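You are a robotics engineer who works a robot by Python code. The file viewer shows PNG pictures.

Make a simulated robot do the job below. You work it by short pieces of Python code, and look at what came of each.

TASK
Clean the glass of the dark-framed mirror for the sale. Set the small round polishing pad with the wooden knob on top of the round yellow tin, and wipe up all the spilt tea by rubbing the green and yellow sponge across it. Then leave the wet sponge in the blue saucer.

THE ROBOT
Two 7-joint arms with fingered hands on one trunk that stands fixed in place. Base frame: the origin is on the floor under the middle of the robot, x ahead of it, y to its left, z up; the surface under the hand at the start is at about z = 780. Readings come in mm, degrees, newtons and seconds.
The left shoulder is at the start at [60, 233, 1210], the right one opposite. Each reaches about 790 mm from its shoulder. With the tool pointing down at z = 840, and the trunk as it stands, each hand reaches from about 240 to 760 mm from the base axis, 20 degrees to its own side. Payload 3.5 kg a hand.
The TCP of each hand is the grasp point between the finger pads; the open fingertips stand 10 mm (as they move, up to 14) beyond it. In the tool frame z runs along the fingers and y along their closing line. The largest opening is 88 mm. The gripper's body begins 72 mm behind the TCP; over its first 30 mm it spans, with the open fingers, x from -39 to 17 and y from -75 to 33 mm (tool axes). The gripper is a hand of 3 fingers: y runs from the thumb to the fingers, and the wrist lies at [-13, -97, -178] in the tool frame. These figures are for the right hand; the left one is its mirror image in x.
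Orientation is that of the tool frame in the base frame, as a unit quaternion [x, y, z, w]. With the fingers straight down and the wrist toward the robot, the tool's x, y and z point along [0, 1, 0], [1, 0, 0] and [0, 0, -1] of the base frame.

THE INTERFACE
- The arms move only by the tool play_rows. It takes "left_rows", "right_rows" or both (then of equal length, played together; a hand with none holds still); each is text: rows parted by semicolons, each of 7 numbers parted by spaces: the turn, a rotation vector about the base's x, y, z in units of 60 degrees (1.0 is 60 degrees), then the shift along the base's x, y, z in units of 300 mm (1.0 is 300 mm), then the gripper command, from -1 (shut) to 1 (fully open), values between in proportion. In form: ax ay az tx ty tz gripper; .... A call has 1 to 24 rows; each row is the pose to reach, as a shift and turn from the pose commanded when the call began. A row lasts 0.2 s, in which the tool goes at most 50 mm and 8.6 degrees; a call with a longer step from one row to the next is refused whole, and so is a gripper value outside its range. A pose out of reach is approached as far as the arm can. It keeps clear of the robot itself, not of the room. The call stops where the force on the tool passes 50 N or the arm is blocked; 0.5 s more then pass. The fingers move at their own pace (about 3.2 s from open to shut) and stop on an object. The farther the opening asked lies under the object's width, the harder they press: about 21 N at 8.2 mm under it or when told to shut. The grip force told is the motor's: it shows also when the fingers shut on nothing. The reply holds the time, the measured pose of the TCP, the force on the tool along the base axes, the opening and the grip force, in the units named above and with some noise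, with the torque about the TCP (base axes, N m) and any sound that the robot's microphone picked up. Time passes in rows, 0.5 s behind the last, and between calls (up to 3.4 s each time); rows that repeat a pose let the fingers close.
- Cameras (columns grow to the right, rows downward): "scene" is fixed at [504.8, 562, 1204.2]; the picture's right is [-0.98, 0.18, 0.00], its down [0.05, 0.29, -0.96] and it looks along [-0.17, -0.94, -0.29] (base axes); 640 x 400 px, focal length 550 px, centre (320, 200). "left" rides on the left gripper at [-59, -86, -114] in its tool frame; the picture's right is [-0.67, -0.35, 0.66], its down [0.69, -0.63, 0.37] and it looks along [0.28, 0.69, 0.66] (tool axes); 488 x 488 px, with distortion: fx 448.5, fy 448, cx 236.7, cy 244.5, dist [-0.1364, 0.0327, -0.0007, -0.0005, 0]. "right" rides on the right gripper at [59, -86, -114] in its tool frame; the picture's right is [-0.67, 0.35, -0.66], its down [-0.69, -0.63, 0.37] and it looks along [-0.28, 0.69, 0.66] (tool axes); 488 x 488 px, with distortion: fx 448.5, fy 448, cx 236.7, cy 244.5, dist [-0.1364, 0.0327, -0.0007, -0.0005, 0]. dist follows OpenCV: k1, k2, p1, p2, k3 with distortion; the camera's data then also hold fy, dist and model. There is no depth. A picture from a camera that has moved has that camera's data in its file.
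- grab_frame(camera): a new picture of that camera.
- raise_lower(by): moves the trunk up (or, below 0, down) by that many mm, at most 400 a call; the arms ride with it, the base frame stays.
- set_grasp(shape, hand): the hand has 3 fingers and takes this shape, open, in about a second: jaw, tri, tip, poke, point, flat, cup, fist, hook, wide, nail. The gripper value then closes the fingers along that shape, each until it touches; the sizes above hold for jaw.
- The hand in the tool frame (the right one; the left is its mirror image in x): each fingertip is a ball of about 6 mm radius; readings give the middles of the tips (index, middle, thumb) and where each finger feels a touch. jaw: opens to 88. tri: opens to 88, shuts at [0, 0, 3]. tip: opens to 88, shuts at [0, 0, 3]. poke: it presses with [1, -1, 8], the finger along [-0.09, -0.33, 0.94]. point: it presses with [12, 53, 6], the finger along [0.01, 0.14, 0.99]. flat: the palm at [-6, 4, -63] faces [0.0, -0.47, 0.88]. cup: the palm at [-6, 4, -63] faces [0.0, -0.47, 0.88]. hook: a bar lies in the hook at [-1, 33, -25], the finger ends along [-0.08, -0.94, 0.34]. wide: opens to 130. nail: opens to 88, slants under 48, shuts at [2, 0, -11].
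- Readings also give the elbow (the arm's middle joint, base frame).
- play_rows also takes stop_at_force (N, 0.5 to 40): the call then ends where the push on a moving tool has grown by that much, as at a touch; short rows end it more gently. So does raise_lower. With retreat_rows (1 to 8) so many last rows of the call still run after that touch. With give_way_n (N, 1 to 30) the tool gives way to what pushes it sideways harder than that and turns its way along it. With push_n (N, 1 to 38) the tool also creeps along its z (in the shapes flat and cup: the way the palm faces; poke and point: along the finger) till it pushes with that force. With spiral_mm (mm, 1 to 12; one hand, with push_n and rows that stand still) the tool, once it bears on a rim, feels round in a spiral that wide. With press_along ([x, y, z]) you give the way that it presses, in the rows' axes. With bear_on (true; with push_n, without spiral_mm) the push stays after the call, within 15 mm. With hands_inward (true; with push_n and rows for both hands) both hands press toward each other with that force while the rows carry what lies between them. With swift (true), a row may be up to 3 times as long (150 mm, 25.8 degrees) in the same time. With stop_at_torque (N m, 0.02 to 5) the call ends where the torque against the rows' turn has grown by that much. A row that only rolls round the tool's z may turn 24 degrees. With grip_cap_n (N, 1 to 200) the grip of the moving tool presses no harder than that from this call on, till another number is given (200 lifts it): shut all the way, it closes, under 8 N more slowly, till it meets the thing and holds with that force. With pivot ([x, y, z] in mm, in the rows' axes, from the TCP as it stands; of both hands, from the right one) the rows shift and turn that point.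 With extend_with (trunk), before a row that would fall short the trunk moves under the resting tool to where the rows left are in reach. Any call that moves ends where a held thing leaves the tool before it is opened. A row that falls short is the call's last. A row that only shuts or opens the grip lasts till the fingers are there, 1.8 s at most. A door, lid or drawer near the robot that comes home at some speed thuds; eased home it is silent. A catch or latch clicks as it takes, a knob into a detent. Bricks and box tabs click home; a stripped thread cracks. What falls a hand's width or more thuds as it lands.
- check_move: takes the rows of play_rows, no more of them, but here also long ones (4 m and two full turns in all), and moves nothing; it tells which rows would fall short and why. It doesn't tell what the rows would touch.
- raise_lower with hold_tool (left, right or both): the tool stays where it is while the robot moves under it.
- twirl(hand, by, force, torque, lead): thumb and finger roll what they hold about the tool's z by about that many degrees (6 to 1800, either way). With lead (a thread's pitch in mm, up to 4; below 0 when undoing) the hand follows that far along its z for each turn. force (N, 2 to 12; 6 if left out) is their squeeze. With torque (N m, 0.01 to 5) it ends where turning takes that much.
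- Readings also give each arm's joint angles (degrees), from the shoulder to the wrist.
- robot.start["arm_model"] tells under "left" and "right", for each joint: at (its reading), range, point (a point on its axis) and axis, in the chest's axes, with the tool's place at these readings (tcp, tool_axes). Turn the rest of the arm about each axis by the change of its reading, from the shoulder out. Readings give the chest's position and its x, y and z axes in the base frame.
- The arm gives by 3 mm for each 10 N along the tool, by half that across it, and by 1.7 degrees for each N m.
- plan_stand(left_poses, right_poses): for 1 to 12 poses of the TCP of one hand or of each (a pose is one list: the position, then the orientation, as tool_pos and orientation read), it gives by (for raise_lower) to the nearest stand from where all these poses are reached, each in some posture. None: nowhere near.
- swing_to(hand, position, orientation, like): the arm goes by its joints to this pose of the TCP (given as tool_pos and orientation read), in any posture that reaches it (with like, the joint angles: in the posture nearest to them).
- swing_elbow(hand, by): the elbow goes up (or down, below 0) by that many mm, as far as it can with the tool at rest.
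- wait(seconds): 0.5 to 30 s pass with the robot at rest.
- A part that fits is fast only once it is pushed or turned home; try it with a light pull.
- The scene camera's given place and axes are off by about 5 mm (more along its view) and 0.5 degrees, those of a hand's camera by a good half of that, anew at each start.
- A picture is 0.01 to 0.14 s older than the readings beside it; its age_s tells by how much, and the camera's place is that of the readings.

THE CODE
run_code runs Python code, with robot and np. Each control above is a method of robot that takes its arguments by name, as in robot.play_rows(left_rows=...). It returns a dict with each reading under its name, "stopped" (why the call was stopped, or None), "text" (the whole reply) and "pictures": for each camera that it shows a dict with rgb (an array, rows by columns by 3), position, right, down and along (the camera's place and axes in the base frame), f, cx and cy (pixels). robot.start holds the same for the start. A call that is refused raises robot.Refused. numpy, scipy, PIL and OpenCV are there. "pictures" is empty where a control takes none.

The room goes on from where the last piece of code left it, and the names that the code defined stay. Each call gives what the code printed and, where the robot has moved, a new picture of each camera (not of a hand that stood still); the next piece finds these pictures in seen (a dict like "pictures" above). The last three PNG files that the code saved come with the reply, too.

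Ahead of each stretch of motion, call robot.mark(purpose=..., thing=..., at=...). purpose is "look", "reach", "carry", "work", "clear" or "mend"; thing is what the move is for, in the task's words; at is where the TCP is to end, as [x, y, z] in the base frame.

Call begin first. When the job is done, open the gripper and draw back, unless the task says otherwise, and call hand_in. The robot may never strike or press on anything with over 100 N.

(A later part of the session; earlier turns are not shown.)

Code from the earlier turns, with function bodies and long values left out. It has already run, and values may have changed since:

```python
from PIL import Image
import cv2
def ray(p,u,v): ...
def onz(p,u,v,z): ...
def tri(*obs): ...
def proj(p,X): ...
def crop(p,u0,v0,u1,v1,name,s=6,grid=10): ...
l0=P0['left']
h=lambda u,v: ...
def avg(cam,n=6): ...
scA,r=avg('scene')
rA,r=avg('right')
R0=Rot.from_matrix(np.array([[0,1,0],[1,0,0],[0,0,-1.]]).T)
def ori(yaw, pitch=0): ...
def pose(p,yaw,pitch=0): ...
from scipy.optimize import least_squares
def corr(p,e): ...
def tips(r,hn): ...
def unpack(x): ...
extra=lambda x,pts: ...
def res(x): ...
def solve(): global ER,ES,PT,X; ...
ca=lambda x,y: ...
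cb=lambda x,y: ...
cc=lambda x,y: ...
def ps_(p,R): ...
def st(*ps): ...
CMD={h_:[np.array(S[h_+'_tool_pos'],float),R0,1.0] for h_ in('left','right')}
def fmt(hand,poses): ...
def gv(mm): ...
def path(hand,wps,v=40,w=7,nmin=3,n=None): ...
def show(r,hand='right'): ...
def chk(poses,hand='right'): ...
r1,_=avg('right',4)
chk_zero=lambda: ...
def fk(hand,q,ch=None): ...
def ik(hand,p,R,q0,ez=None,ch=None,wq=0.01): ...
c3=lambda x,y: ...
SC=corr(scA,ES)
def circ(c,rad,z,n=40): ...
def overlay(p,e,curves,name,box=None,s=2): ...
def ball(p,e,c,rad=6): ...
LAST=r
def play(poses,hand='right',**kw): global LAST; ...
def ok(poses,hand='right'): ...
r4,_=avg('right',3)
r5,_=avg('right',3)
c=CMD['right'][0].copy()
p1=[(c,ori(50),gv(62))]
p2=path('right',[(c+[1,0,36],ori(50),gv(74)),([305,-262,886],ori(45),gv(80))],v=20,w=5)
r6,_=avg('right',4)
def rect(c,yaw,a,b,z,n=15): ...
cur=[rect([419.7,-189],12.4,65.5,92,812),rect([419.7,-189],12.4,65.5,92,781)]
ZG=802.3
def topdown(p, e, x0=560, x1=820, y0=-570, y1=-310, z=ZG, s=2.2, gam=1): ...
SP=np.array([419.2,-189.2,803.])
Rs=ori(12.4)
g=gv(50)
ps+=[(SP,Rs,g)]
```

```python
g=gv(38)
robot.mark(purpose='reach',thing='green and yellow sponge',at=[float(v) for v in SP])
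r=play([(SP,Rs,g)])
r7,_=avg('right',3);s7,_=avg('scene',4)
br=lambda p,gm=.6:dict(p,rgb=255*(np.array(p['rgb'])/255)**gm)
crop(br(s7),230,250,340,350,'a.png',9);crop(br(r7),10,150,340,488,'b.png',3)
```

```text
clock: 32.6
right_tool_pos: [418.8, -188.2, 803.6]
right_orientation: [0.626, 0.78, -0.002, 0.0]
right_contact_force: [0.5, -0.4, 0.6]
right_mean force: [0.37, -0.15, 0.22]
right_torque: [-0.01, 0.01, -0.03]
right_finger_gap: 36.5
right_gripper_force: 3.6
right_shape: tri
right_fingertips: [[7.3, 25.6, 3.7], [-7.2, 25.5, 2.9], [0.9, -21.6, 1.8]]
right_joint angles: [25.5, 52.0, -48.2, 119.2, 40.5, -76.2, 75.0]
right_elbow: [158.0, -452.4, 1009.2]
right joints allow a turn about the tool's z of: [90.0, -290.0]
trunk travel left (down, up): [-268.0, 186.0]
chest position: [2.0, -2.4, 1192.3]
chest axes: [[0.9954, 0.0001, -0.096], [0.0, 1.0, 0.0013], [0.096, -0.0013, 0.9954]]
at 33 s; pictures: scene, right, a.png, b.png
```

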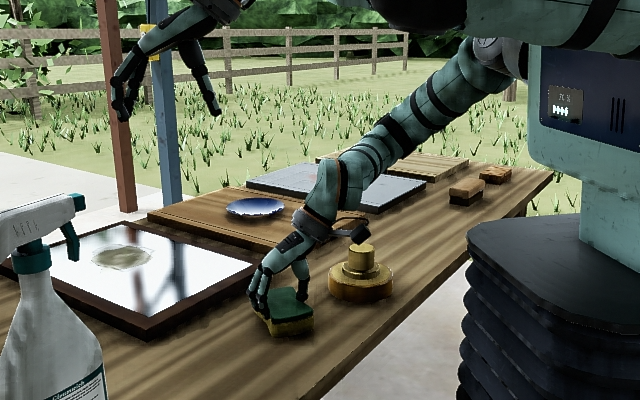

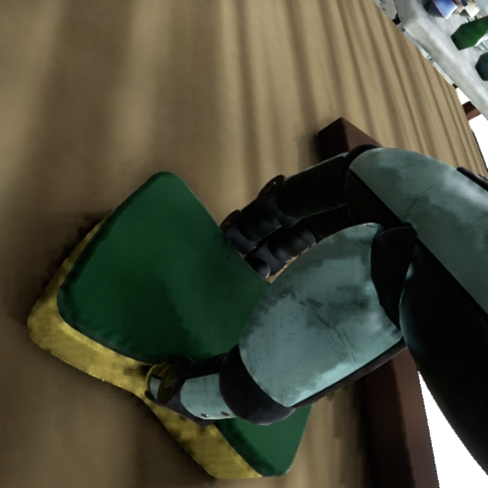

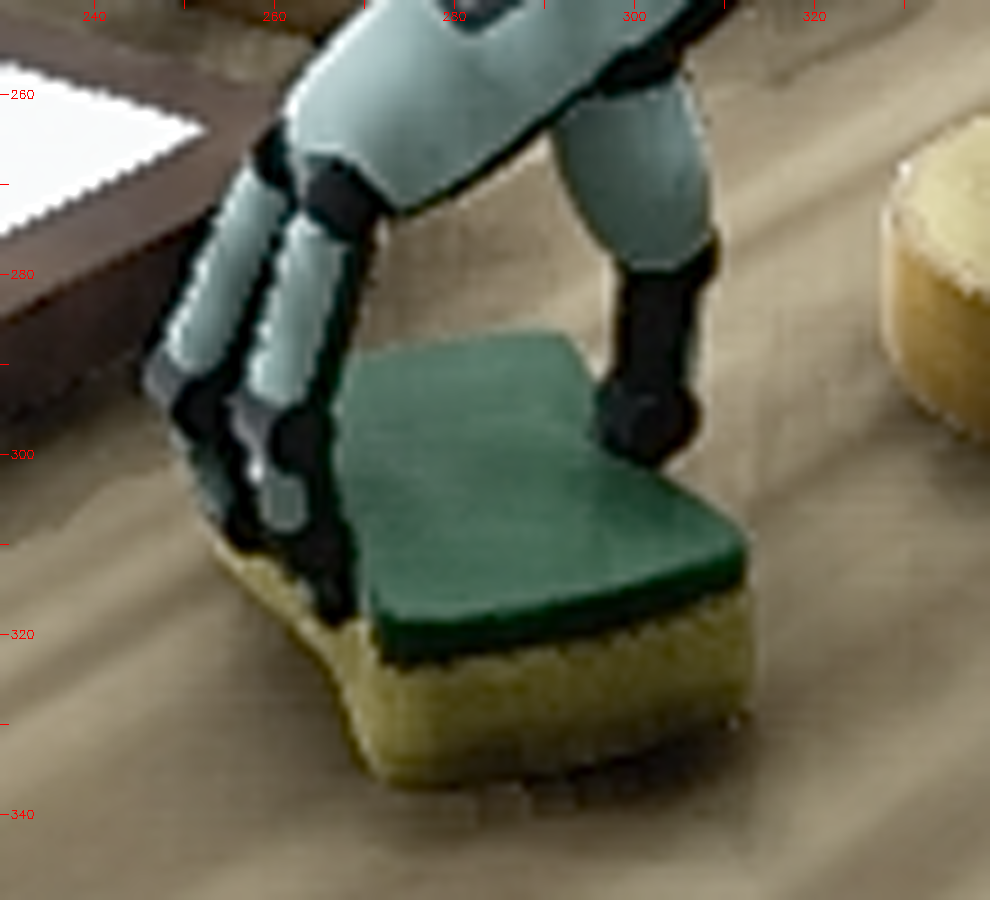

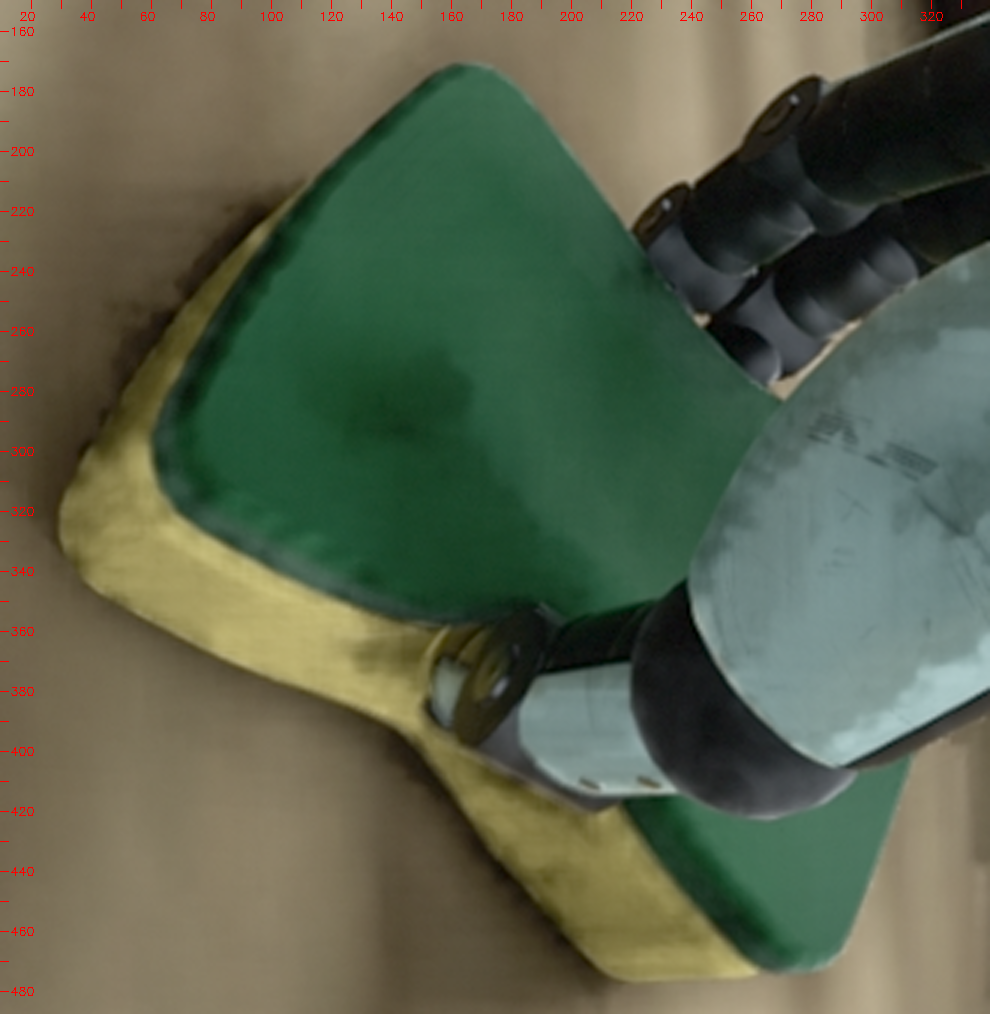

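```python
Rw=ori(-35)
A0=np.array([600,-350,852.])
robot.mark(purpose='carry',thing='green and yellow sponge',at=[618,-368,825])
ps=path('right',[(SP+[2,-1,30],Rs,g),([455,-215,858],ori(4),g),(A0,Rw,g)],v=22,w=5)
print(len(ps))
if ok(ps): r=play(ps)
```

```text
15
every row is in reach
right fingertips at the last pose, as now bent (base frame): [[626.0, -358.0, 848.0], [618.0, -371.0, 849.0], [579.0, -335.0, 849.0]]
clock: 36.4
right_tool_pos: [600.5, -350.4, 852.3]
right_orientation: [0.887, 0.461, 0.001, -0.001]
right_contact_force: [-1.1, -1.1, 0.2]
right_torque: [-0.02, -0.02, -0.02]
right_finger_gap: 39.8
right_gripper_force: 3.5
right_shape: tri
right_fingertips: [[7.3, 26.8, 3.8], [-7.1, 26.8, 2.8], [0.2, -27.1, 3.8]]
right_joint angles: [44.2, 46.0, -36.3, 78.9, 50.6, -88.7, 93.5]
right_elbow: [244.2, -416.6, 1044.3]
right joints allow a turn about the tool's z of: [70.0, -100.0]
trunk travel left (down, up): [-268.0, 186.0]
chest position: [2.3, -1.5, 1193.1]
chest axes: [[0.9954, 0.0001, -0.0959], [0.0, 1.0, 0.0015], [0.0959, -0.0014, 0.9954]]
at 36 s; pictures: scene, right
```

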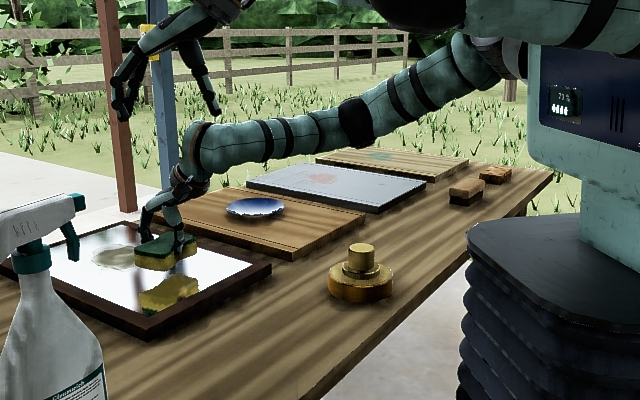

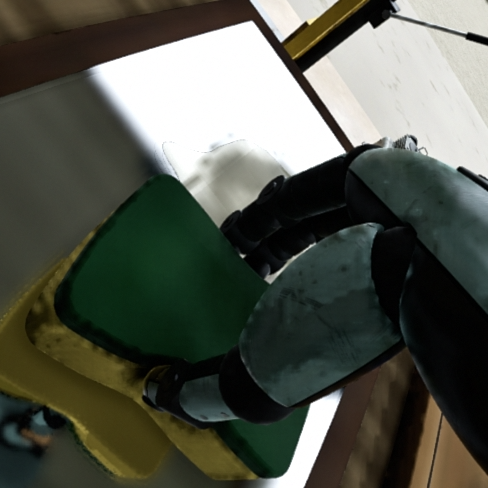

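```python
ch=(np.array(LAST['chest position'])+[50,0,-200],np.array(LAST['chest axes']).T)
print(ik('left',np.array(LAST['left_tool_pos']),R0,np.array(LAST['left_joint angles']),ch=ch))
print(ik('right',A0,Rw,np.array(LAST['right_joint angles']),ch=ch))
r8,_=avg('right',3)
robot.mark(purpose='carry',thing='green and yellow sponge',at=[618,-368,825])
r=robot.raise_lower(by=-130,hold_tool='both');LAST=r;print(r['text'])
```

```text
(array([ 125.1,   18. ,  -58.8,   57.2,  117. , -125.4,  107.5]), 0.0, array([ 361.4,  157.1, 1166.9]))
(array([  56.9,   66.1,  -34.5,  102.3,   86.7, -118.2,  110.7]), 0.0, array([ 292.6, -471.9,  953.2]))
clock: 39.1
left_tool_pos: [552.5, -96.0, 1116.8]
left_orientation: [0.707, 0.707, 0.001, -0.002]
left_contact_force: [0.8, -0.1, 0.4]
left_torque: [0.0, 0.04, -0.02]
left_finger_gap: 87.9
left_gripper_force: 0.0
left_shape: jaw
left_fingertips: [[-4.7, 49.2, 1.9], [8.8, 49.9, 3.1], [0.0, -50.0, 1.0]]
left_joint angles: [126.6, 22.3, -59.4, 70.1, 113.6, -126.3, 115.5]
left_elbow: [382.9, 175.0, 1189.6]
right_tool_pos: [598.3, -350.2, 852.1]
right_orientation: [0.887, 0.461, 0.001, -0.001]
right_contact_force: [0.0, 1.2, 0.0]
right_torque: [0.01, -0.01, 0.03]
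right_finger_gap: 38.4
right_gripper_force: 1.9
right_shape: tri
right_fingertips: [[7.4, 26.8, 3.9], [-7.1, 26.8, 2.8], [-0.1, -24.5, 3.3]]
right_joint angles: [53.5, 60.5, -23.9, 103.2, 76.3, -118.6, 107.8]
right_elbow: [282.3, -464.6, 948.8]
trunk travel left (down, up): [-138.0, 316.0]
chest position: [52.1, -2.1, 1056.2]
chest axes: [[0.9654, 0.0004, -0.2609], [0.0, 1.0, 0.0015], [0.2609, -0.0015, 0.9654]]
at 39 s; pictures: scene
```

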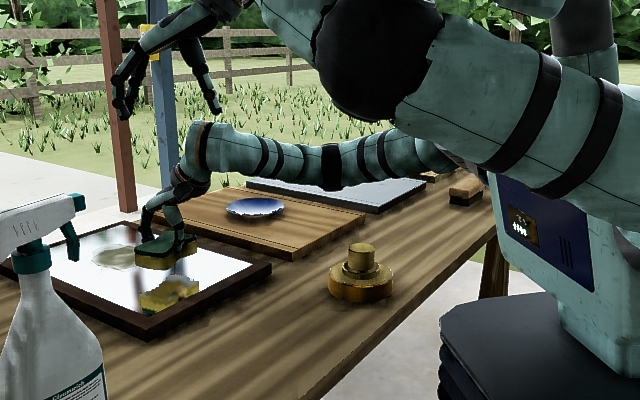

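```python
MC=X[12:14].copy();ua=np.array([np.cos(np.radians(X[14])),np.sin(np.radians(X[14]))]);ul=np.array([-ua[1],ua[0]])
M=lambda a,l,z:np.r_[MC+a*ua+l*ul,z]
for a,l in[(80,34),(100,-4),(110,-42),(90,36),(110,-4)]:
    print(a,l,M(a,l,823));chk([((A0+M(a,l,823))/2,Rw,g),(M(a,l,823),Rw,g)])
Image.fromarray(np.hstack([topdown(r8,ER,gam=2),topdown(scA,ES,gam=3)])).save('a.png')
```

```text
80 34 [ 745.  -442.2  823. ]
every row is in reach
right fingertips at the last pose, as now bent (base frame): [[770.0, -451.0, 819.0], [763.0, -463.0, 820.0], [725.0, -428.0, 820.0]]
100 -4 [ 732.2 -483.2  823. ]
every row is in reach
right fingertips at the last pose, as now bent (base frame): [[758.0, -492.0, 819.0], [750.0, -504.0, 820.0], [712.0, -469.0, 820.0]]
110 -42 [ 712.3 -517.1  823. ]
every row is in reach
right fingertips at the last pose, as now bent (base frame): [[738.0, -526.0, 819.0], [730.0, -538.0, 820.0], [692.0, -503.0, 820.0]]
90 36 [ 753.4 -447.9  823. ]
every row is in reach
right fingertips at the last pose, as now bent (base frame): [[779.0, -457.0, 819.0], [772.0, -469.0, 820.0], [733.0, -433.0, 820.0]]
110 -4 [ 739.2 -490.3  823. ]
every row is in reach
right fingertips at the last pose, as now bent (base frame): [[765.0, -499.0, 819.0], [757.0, -511.0, 820.0], [719.0, -476.0, 820.0]]
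at 39 s; pictures: scene, a.png
```

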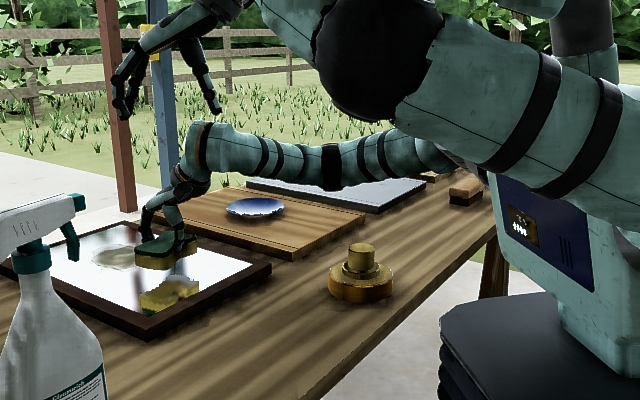

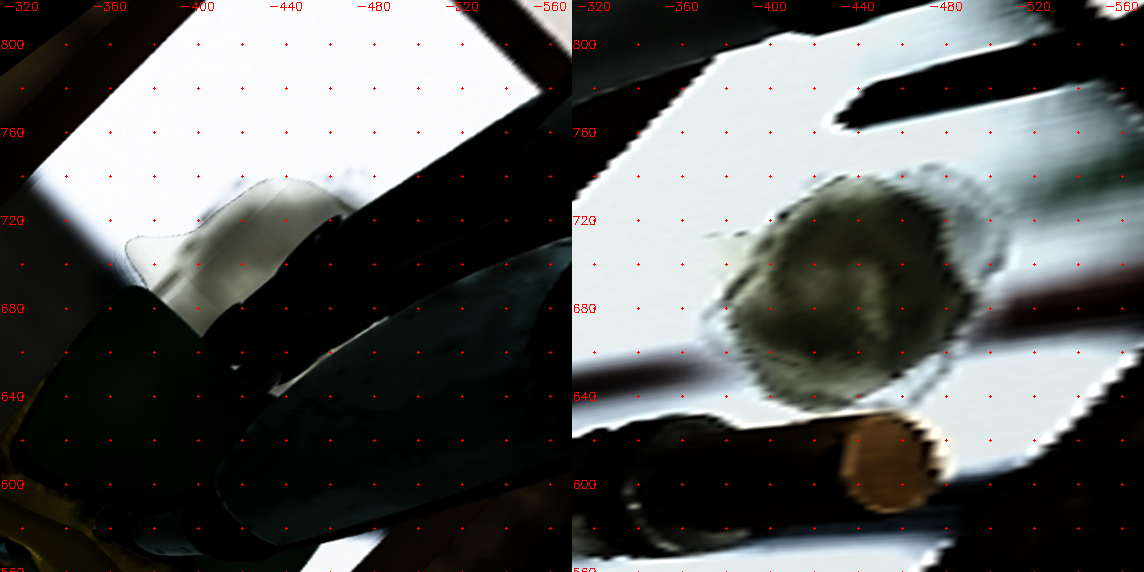

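```python
B=M(-55,36,821)
robot.mark(purpose='work',thing='green and yellow sponge on the spilt tea',at=[float(v) for v in B])
ps=path('right',[(M(-58,33,838),Rw,g),(M(-55,36,829),Rw,g)],v=16)+[(M(-55,36,z),Rw,g) for z in(825,822.5,821)]
if ok(ps): r=play(ps)
r=robot.wait(seconds=0.5);print(r['right_mean force'] if 'right_mean force' in r else r['text'])
r9,_=avg('right',3);s9,_=avg('scene',4)
crop(br(s9),80,200,200,310,'a.png',8)
```

```text
every row is in reach
right fingertips at the last pose, as now bent (base frame): [[676.0, -354.0, 817.0], [669.0, -366.0, 818.0], [631.0, -331.0, 818.0]]
clock: 41.2
right_tool_pos: [650.8, -344.9, 821.1]
right_orientation: [0.887, 0.461, 0.001, -0.001]
right_contact_force: [0.6, -0.3, 2.8]
right_torque: [0.0, -0.04, 0.02]
right_finger_gap: 39.2
right_gripper_force: 3.4
right_shape: tri
right_fingertips: [[8.1, 26.3, 3.7], [-7.1, 26.8, 2.8], [1.0, -26.0, 2.9]]
right_joint angles: [58.7, 53.0, -27.9, 88.3, 65.8, -108.6, 98.2]
right_elbow: [311.6, -433.2, 937.8]
right joints allow a turn about the tool's z of: [60.0, -120.0]
trunk travel left (down, up): [-138.0, 316.0]
chest position: [52.1, -1.9, 1056.3]
chest axes: [[0.9654, 0.0004, -0.2608], [0.0, 1.0, 0.0013], [0.2608, -0.0012, 0.9654]]
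[-0.03, -0.39, 2.57]
at 42 s; pictures: scene, right, a.png
```

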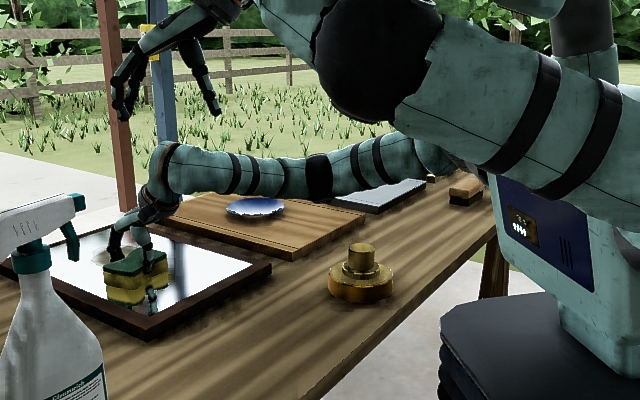

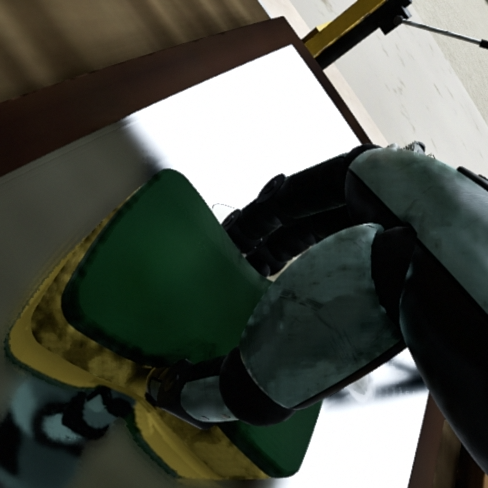

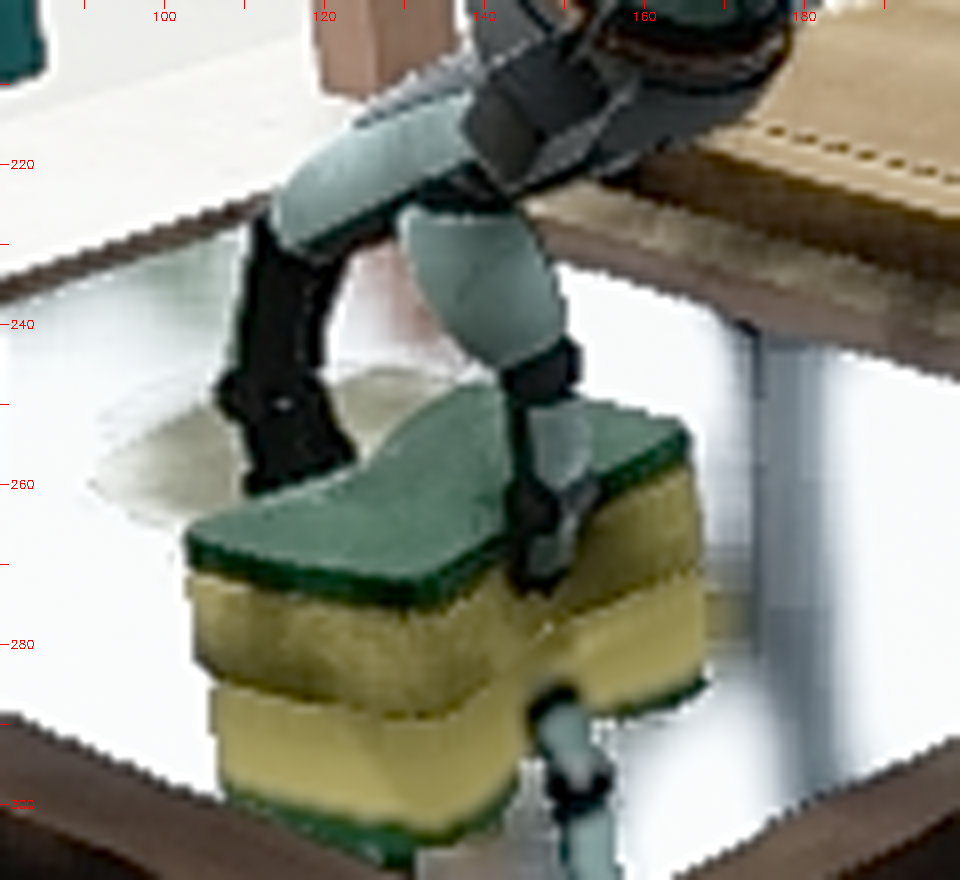

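```python
zw=820
robot.mark(purpose='work',thing='green and yellow sponge on the spilt tea',at=[float(v) for v in M(-55,-4,zw)])
ps=path('right',[(M(-20,36,zw),Rw,g),(M(70,36,zw),Rw,g),(M(98,16,zw),Rw,g),(M(75,-4,zw),Rw,g),(M(-55,-4,zw),Rw,g)],v=15)
print(len(ps))
if ok(ps): r=play(ps)
def look():
    global rN,sN
    rN,_=avg('right',3);sN,_=avg('scene',4)
    crop(sN,50,200,230,320,'a.png',6)
    Image.fromarray(np.hstack([topdown(rN,ER,gam=1.5),topdown(sN,ES,gam=3)])).save('b.png')
look()
```

```text
24
every row is in reach
right fingertips at the last pose, as now bent (base frame): [[649.0, -382.0, 817.0], [640.0, -395.0, 817.0], [602.0, -358.0, 817.0]]
clock: 46.8
right_tool_pos: [623.2, -374.3, 820.8]
right_orientation: [0.887, 0.461, 0.001, -0.001]
right_contact_force: [0.5, -1.1, 3.1]
right_torque: [-0.04, -0.01, 0.01]
right_finger_gap: 39.4
right_gripper_force: 3.4
right_shape: tri
right_fingertips: [[8.1, 26.3, 3.7], [-8.9, 27.1, 3.7], [-0.2, -25.6, 2.0]]
right_joint angles: [53.4, 60.1, -26.4, 95.0, 69.1, -106.9, 99.0]
right_elbow: [282.7, -460.5, 946.4]
right joints allow a turn about the tool's z of: [50.0, -130.0]
trunk travel left (down, up): [-138.0, 316.0]
chest position: [53.1, -2.1, 1054.0]
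chest axes: [[0.9647, 0.0004, -0.2635], [0.0001, 1.0, 0.0016], [0.2635, -0.0015, 0.9646]]
at 47 s; pictures: scene, right, a.png, b.png
```

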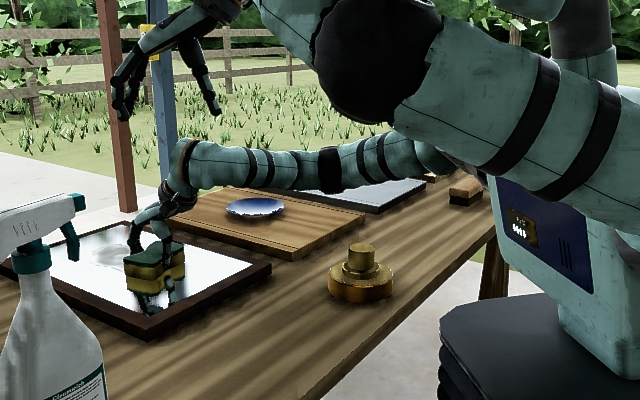

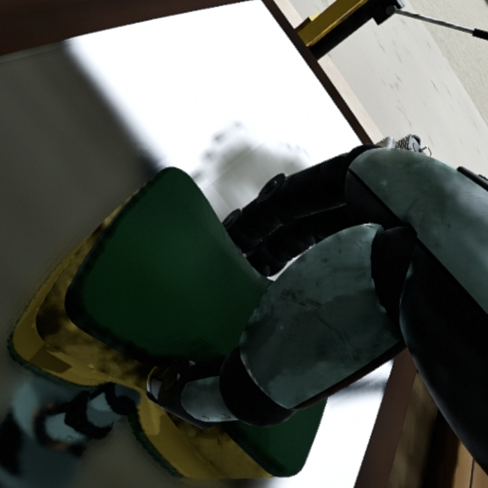

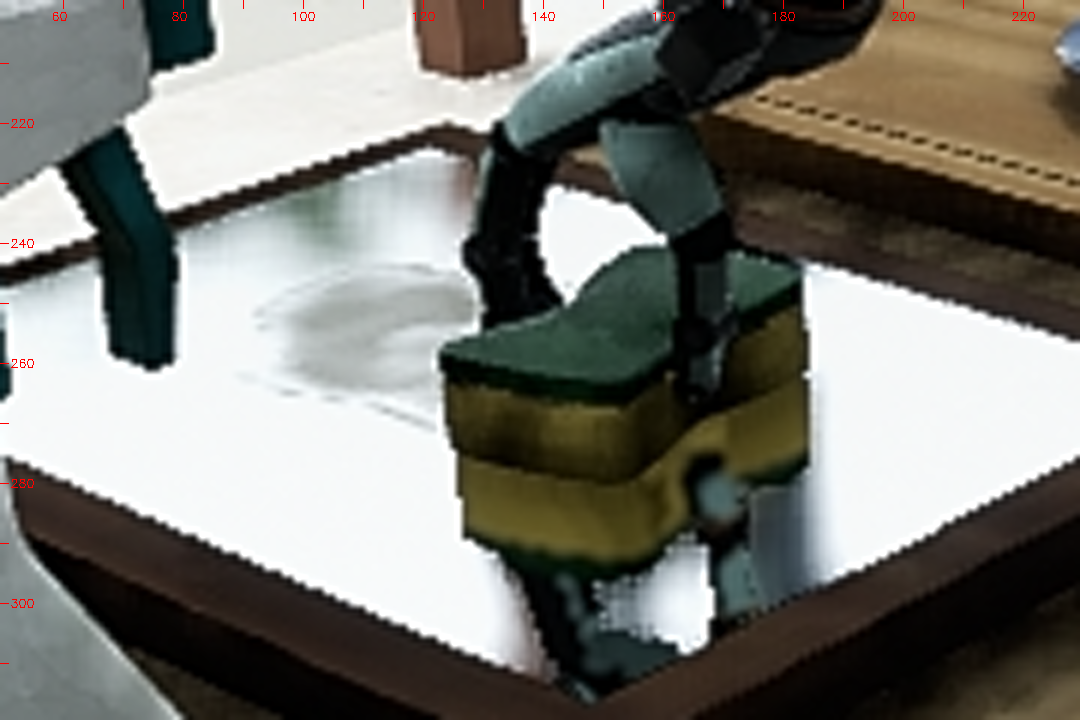

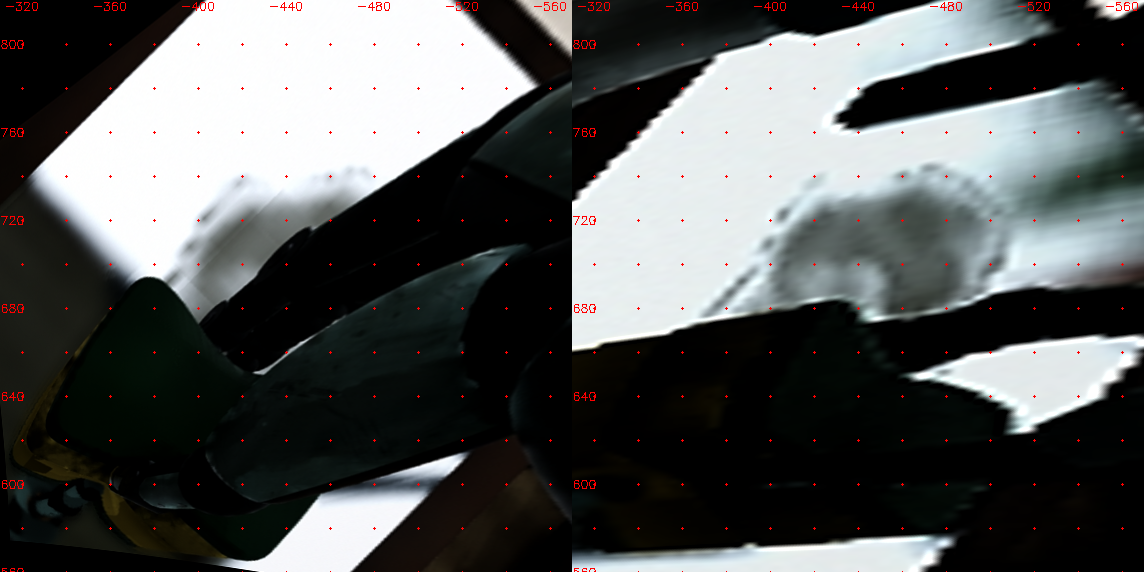

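```python
def dark(p):
    im=np.array(p['rgb']).mean(2);ref=im[268:280,85:105].mean()
    pts=[M(a,l,ZG) for a,l in[(35,25),(60,20),(60,0),(80,-10),(75,-25),(55,-25),(20,0),(10,-25),(30,-45)]]
    return np.array([ref-cv2.getRectSubPix(im.astype(np.float32),(3,2),(float(u),float(v))).mean() for u,v in proj(corr(p,ES),pts)])
print(dark(scA));print(dark(sN));H=[sN]
zw=818.5
robot.mark(purpose='work',thing='green and yellow sponge on the spilt tea',at=[float(v) for v in M(-55,-8,zw)])
ps=path('right',[(M(-28,-42,zw),Rw,g),(M(88,-42,zw),Rw,g),(M(114,-24,zw),Rw,g),(M(92,-8,zw),Rw,g),(M(-55,-8,zw),Rw,g)],v=15)
if ok(ps): r=play(ps)
look();print(dark(sN));H.append(sN)
```

```text
[127.6 121.5 133.  140.6 107.9 138.9 125.8 102.4  81.6]
[ 66.8  61.2  68.9  79.2  71.9  87.6 222.9 183.4 218.8]
every row is in reach
right fingertips at the last pose, as now bent (base frame): [[646.0, -384.0, 815.0], [638.0, -398.0, 814.0], [600.0, -362.0, 816.0]]
clock: 52.0
right_tool_pos: [621.6, -377.0, 820.4]
right_orientation: [0.887, 0.461, 0.003, 0.0]
right_contact_force: [1.1, -0.3, 2.6]
right_torque: [-0.02, -0.06, -0.01]
right_finger_gap: 39.7
right_gripper_force: 3.9
right_shape: tri
right_fingertips: [[8.1, 26.3, 3.7], [-7.3, 27.1, 3.3], [-0.2, -25.6, 2.0]]
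right_joint angles: [51.9, 59.2, -23.9, 95.3, 68.3, -107.7, 98.0]
right_elbow: [282.1, -457.7, 938.4]
right joints allow a turn about the tool's z of: [50.0, -130.0]
trunk travel left (down, up): [-138.0, 316.0]
chest position: [53.2, -2.0, 1053.9]
chest axes: [[0.9646, 0.0004, -0.2639], [0.0, 1.0, 0.0015], [0.2639, -0.0014, 0.9646]]
[ 66.7  61.1  69.   78.8  71.7  85.5 230.9 179.3 215. ]
at 52 s; pictures: scene, right, a.png, b.png
```

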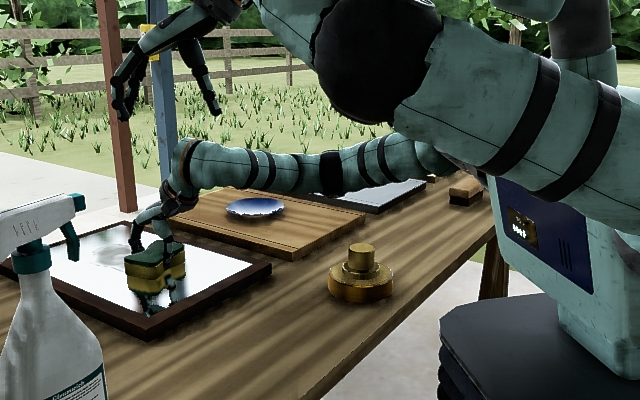

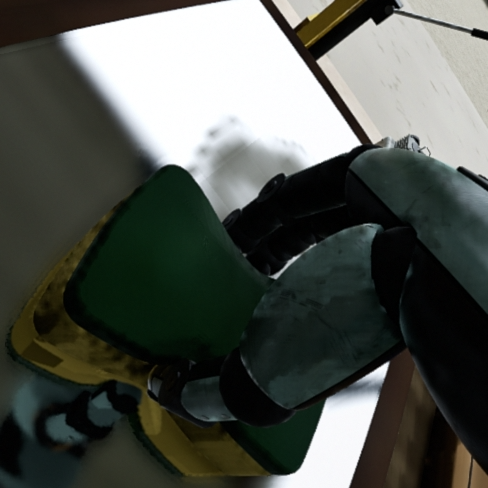

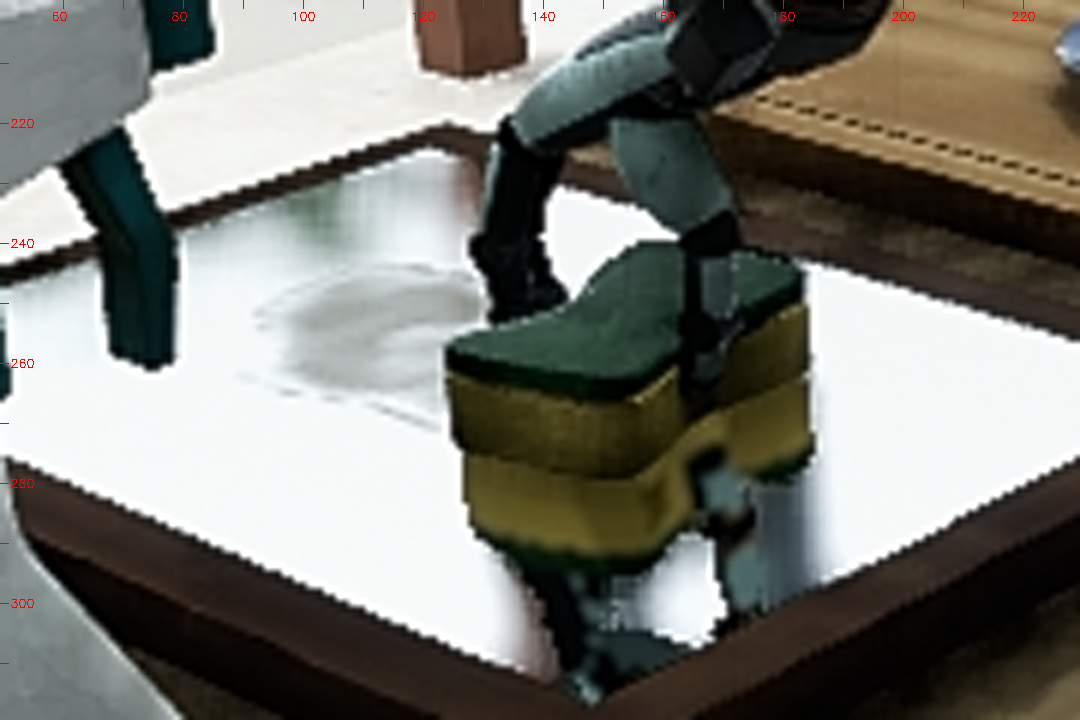

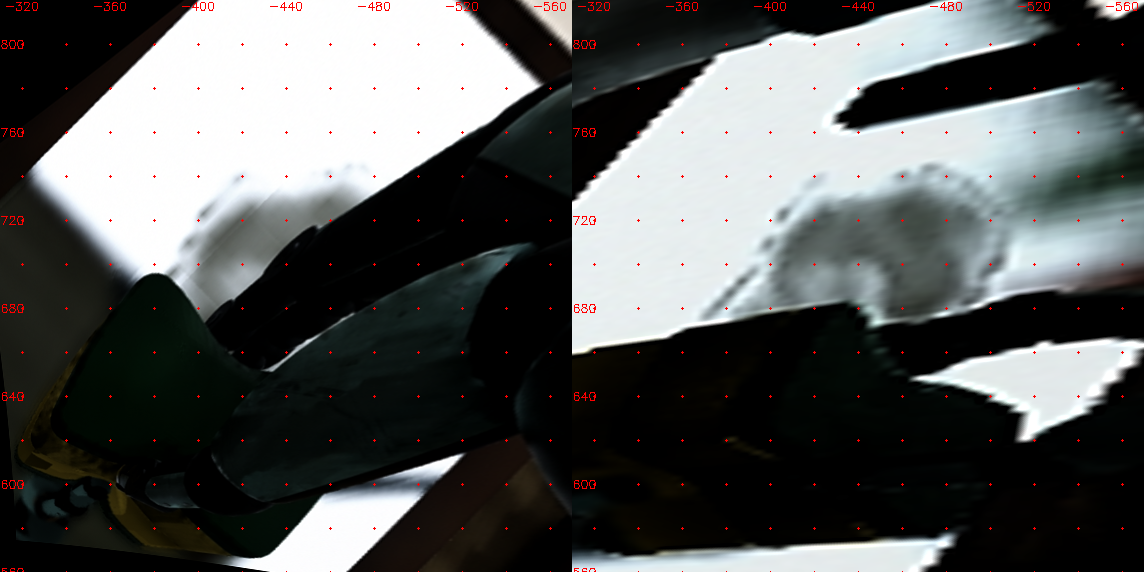

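```python
zw=814.5
robot.mark(purpose='work',thing='green and yellow sponge on the spilt tea',at=[float(v) for v in M(-62,-18,zw)])
ps=path('right',[(M(-30,12,zw),Rw,g),(M(80,14,zw),Rw,g),(M(102,-2,zw),Rw,g),(M(80,-18,zw),Rw,g),(M(-62,-18,zw),Rw,g)],v=15)
if ok(ps): r=play(ps)
look();print(dark(H[-1]));print(dark(sN));H.append(sN)
```

```text
every row is in reach
right fingertips at the last pose, as now bent (base frame): [[634.0, -387.0, 811.0], [626.0, -399.0, 811.0], [588.0, -364.0, 812.0]]
clock: 57.1
right_tool_pos: [608.4, -380.2, 816.1]
right_orientation: [0.887, 0.461, 0.002, 0.0]
right_contact_force: [0.7, -1.8, 5.8]
right_torque: [-0.05, -0.04, 0.03]
right_finger_gap: 39.3
right_gripper_force: 3.8
right_shape: tri
right_fingertips: [[8.1, 26.3, 3.7], [-7.3, 27.1, 3.3], [-0.6, -23.9, 1.4]]
right_joint angles: [49.9, 61.5, -24.6, 98.2, 69.1, -106.7, 99.7]
right_elbow: [270.2, -470.0, 946.4]
right joints allow a turn about the tool's z of: [50.0, -140.0]
trunk travel left (down, up): [-138.0, 316.0]
chest position: [53.0, -0.6, 1055.1]
chest axes: [[0.9649, 0.0003, -0.2626], [0.0, 1.0, 0.0015], [0.2626, -0.0014, 0.9649]]
[ 66.7  61.1  69.   78.8  71.7  85.5 230.9 179.3 215. ]
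[ 66.1  60.8  68.9  79.1  71.2  77.   65.7 179.  244.3]
at 57 s; pictures: scene, right, a.png, b.png
```

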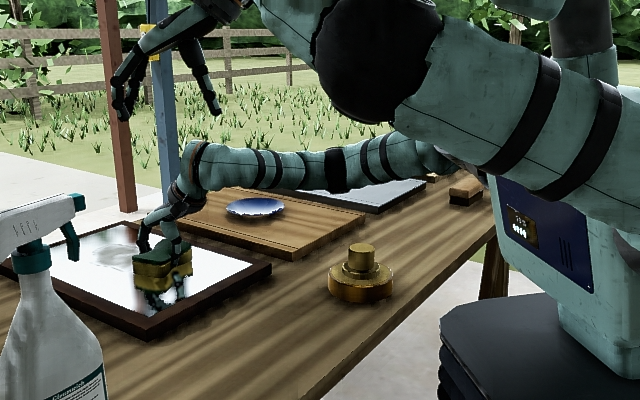

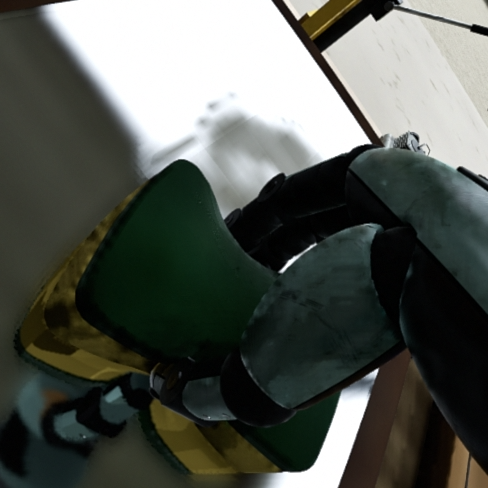

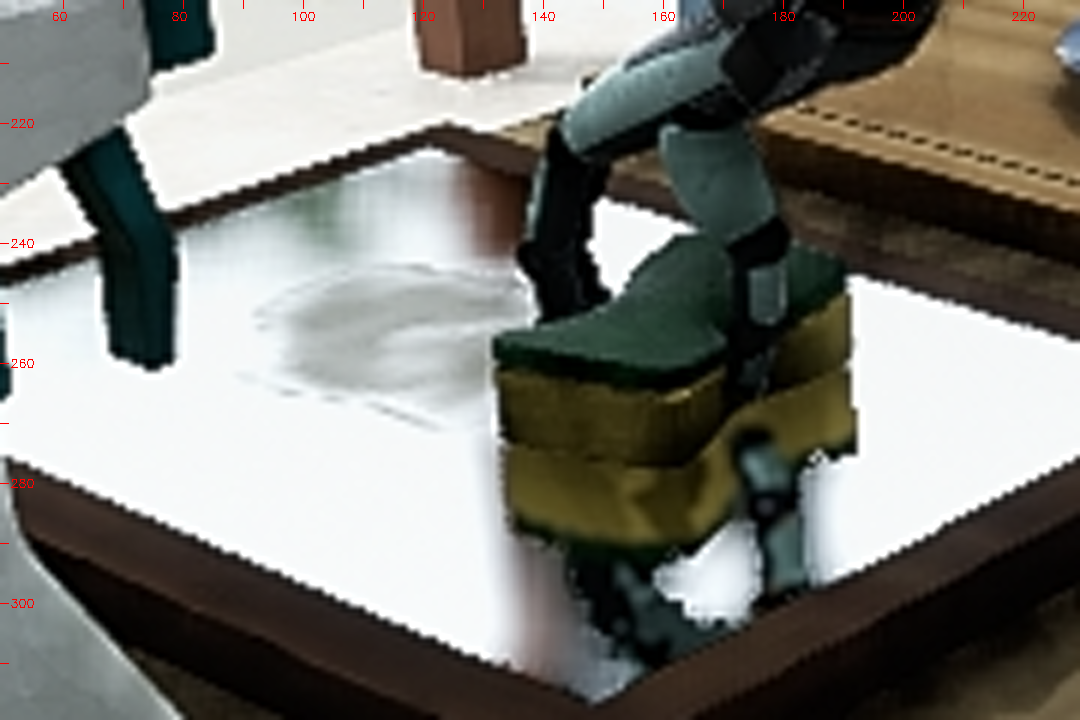

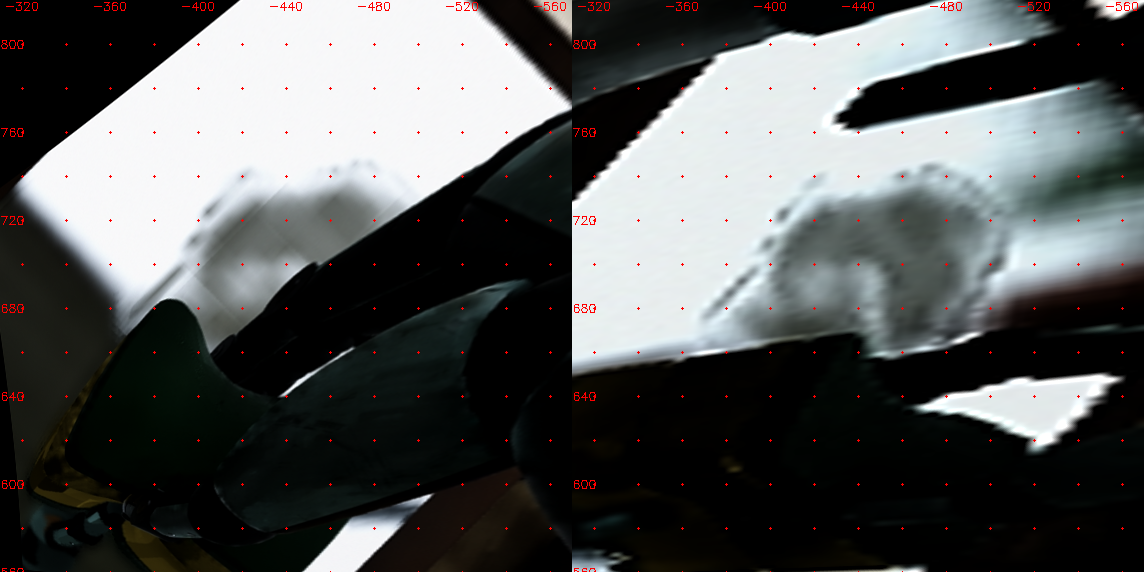

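```python
sp_s=[(200+x/10-.5,180+y/10-.5) for x,y in[(258,280),(850,250),(600,175),(520,358),(400,196),(780,205),(760,330),(340,335)]]
sp_r=[(200+x/4-.5,190+y/4-.5) for x,y in[(160,1060),(522,1100),(425,838),(178,945),(490,935),(170,1170),(516,1180)]]
SC=corr(scA,ES);RC=corr(rA,ER)
f=lambda x:[np.linalg.norm(onz(C,u,v,x[2])[:2]-x[:2])-x[3] for C,L in[(SC,sp_s),(RC,sp_r)] for u,v in L]
so=least_squares(f,[430,-660,818,68]);SA=so.x;print(SA,so.fun)
Rz=ori(-45)
c=CMD['right'][0].copy()
robot.mark(purpose='carry',thing='wet sponge to the blue saucer',at=[float(SA[0]),float(SA[1]),835])
ps=path('right',[(c+[-2,-3,28],Rw,g),(c+[-35,-55,58],ori(-37),g),([SA[0]+6,SA[1]+10,866],Rz,g)],v=24)
print(len(ps))
print(ik('right',ps[-1][0],Rz,np.array(LAST['right_joint angles'])))
if ok(ps): r=play(ps)
rN,_=avg('right',3);sN,_=avg('scene',8)
crop(sN,30,205,270,345,'a.png',5)
Image.fromarray(np.hstack([topdown(scA,ES,gam=3),topdown(sN,ES,gam=3)])).save('b.png')
overlay(br(rN,.7),ER,[circ(SA,SA[3],SA[2],120)],'c.png')
```

```text
[ 423.7 -648.7  818.5   67. ] [ 0.4  0.3  2.2  0.3  0.4 -1.4  2.5 -0.5 -1.3 -1.5  0.9 -1.5 -0.3  0.
 -0.8]
17
(array([   7.6,   60.9,   39.3,   98.1,   75.1, -107.7,   64. ]), 0.0, array([ 106.8, -509.8,  911.7]))
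every row is in reach
right fingertips at the last pose, as now bent (base frame): [[454.0, -651.0, 863.0], [444.0, -663.0, 863.0], [412.0, -622.0, 864.0]]
clock: 61.3
right_tool_pos: [430.0, -638.4, 865.1]
right_orientation: [0.924, 0.382, -0.002, -0.001]
right_contact_force: [0.6, 0.1, -0.2]
right_torque: [0.02, -0.03, 0.0]
right_finger_gap: 39.3
right_gripper_force: 3.6
right_shape: tri
right_fingertips: [[8.1, 26.3, 3.7], [-7.3, 27.1, 3.3], [0.4, -24.6, 2.2]]
right_joint angles: [-9.7, 76.9, 35.3, 98.1, 81.1, -88.6, 69.8]
right_elbow: [72.9, -537.6, 993.3]
right joints allow a turn about the tool's z of: [80.0, -120.0]
trunk travel left (down, up): [-138.0, 316.0]
chest position: [51.6, -3.0, 1052.7]
chest axes: [[0.9647, 0.0006, -0.2634], [0.0, 1.0, 0.0024], [0.2634, -0.0023, 0.9647]]
at 61 s; pictures: scene, right, a.png, b.png, c.png
```

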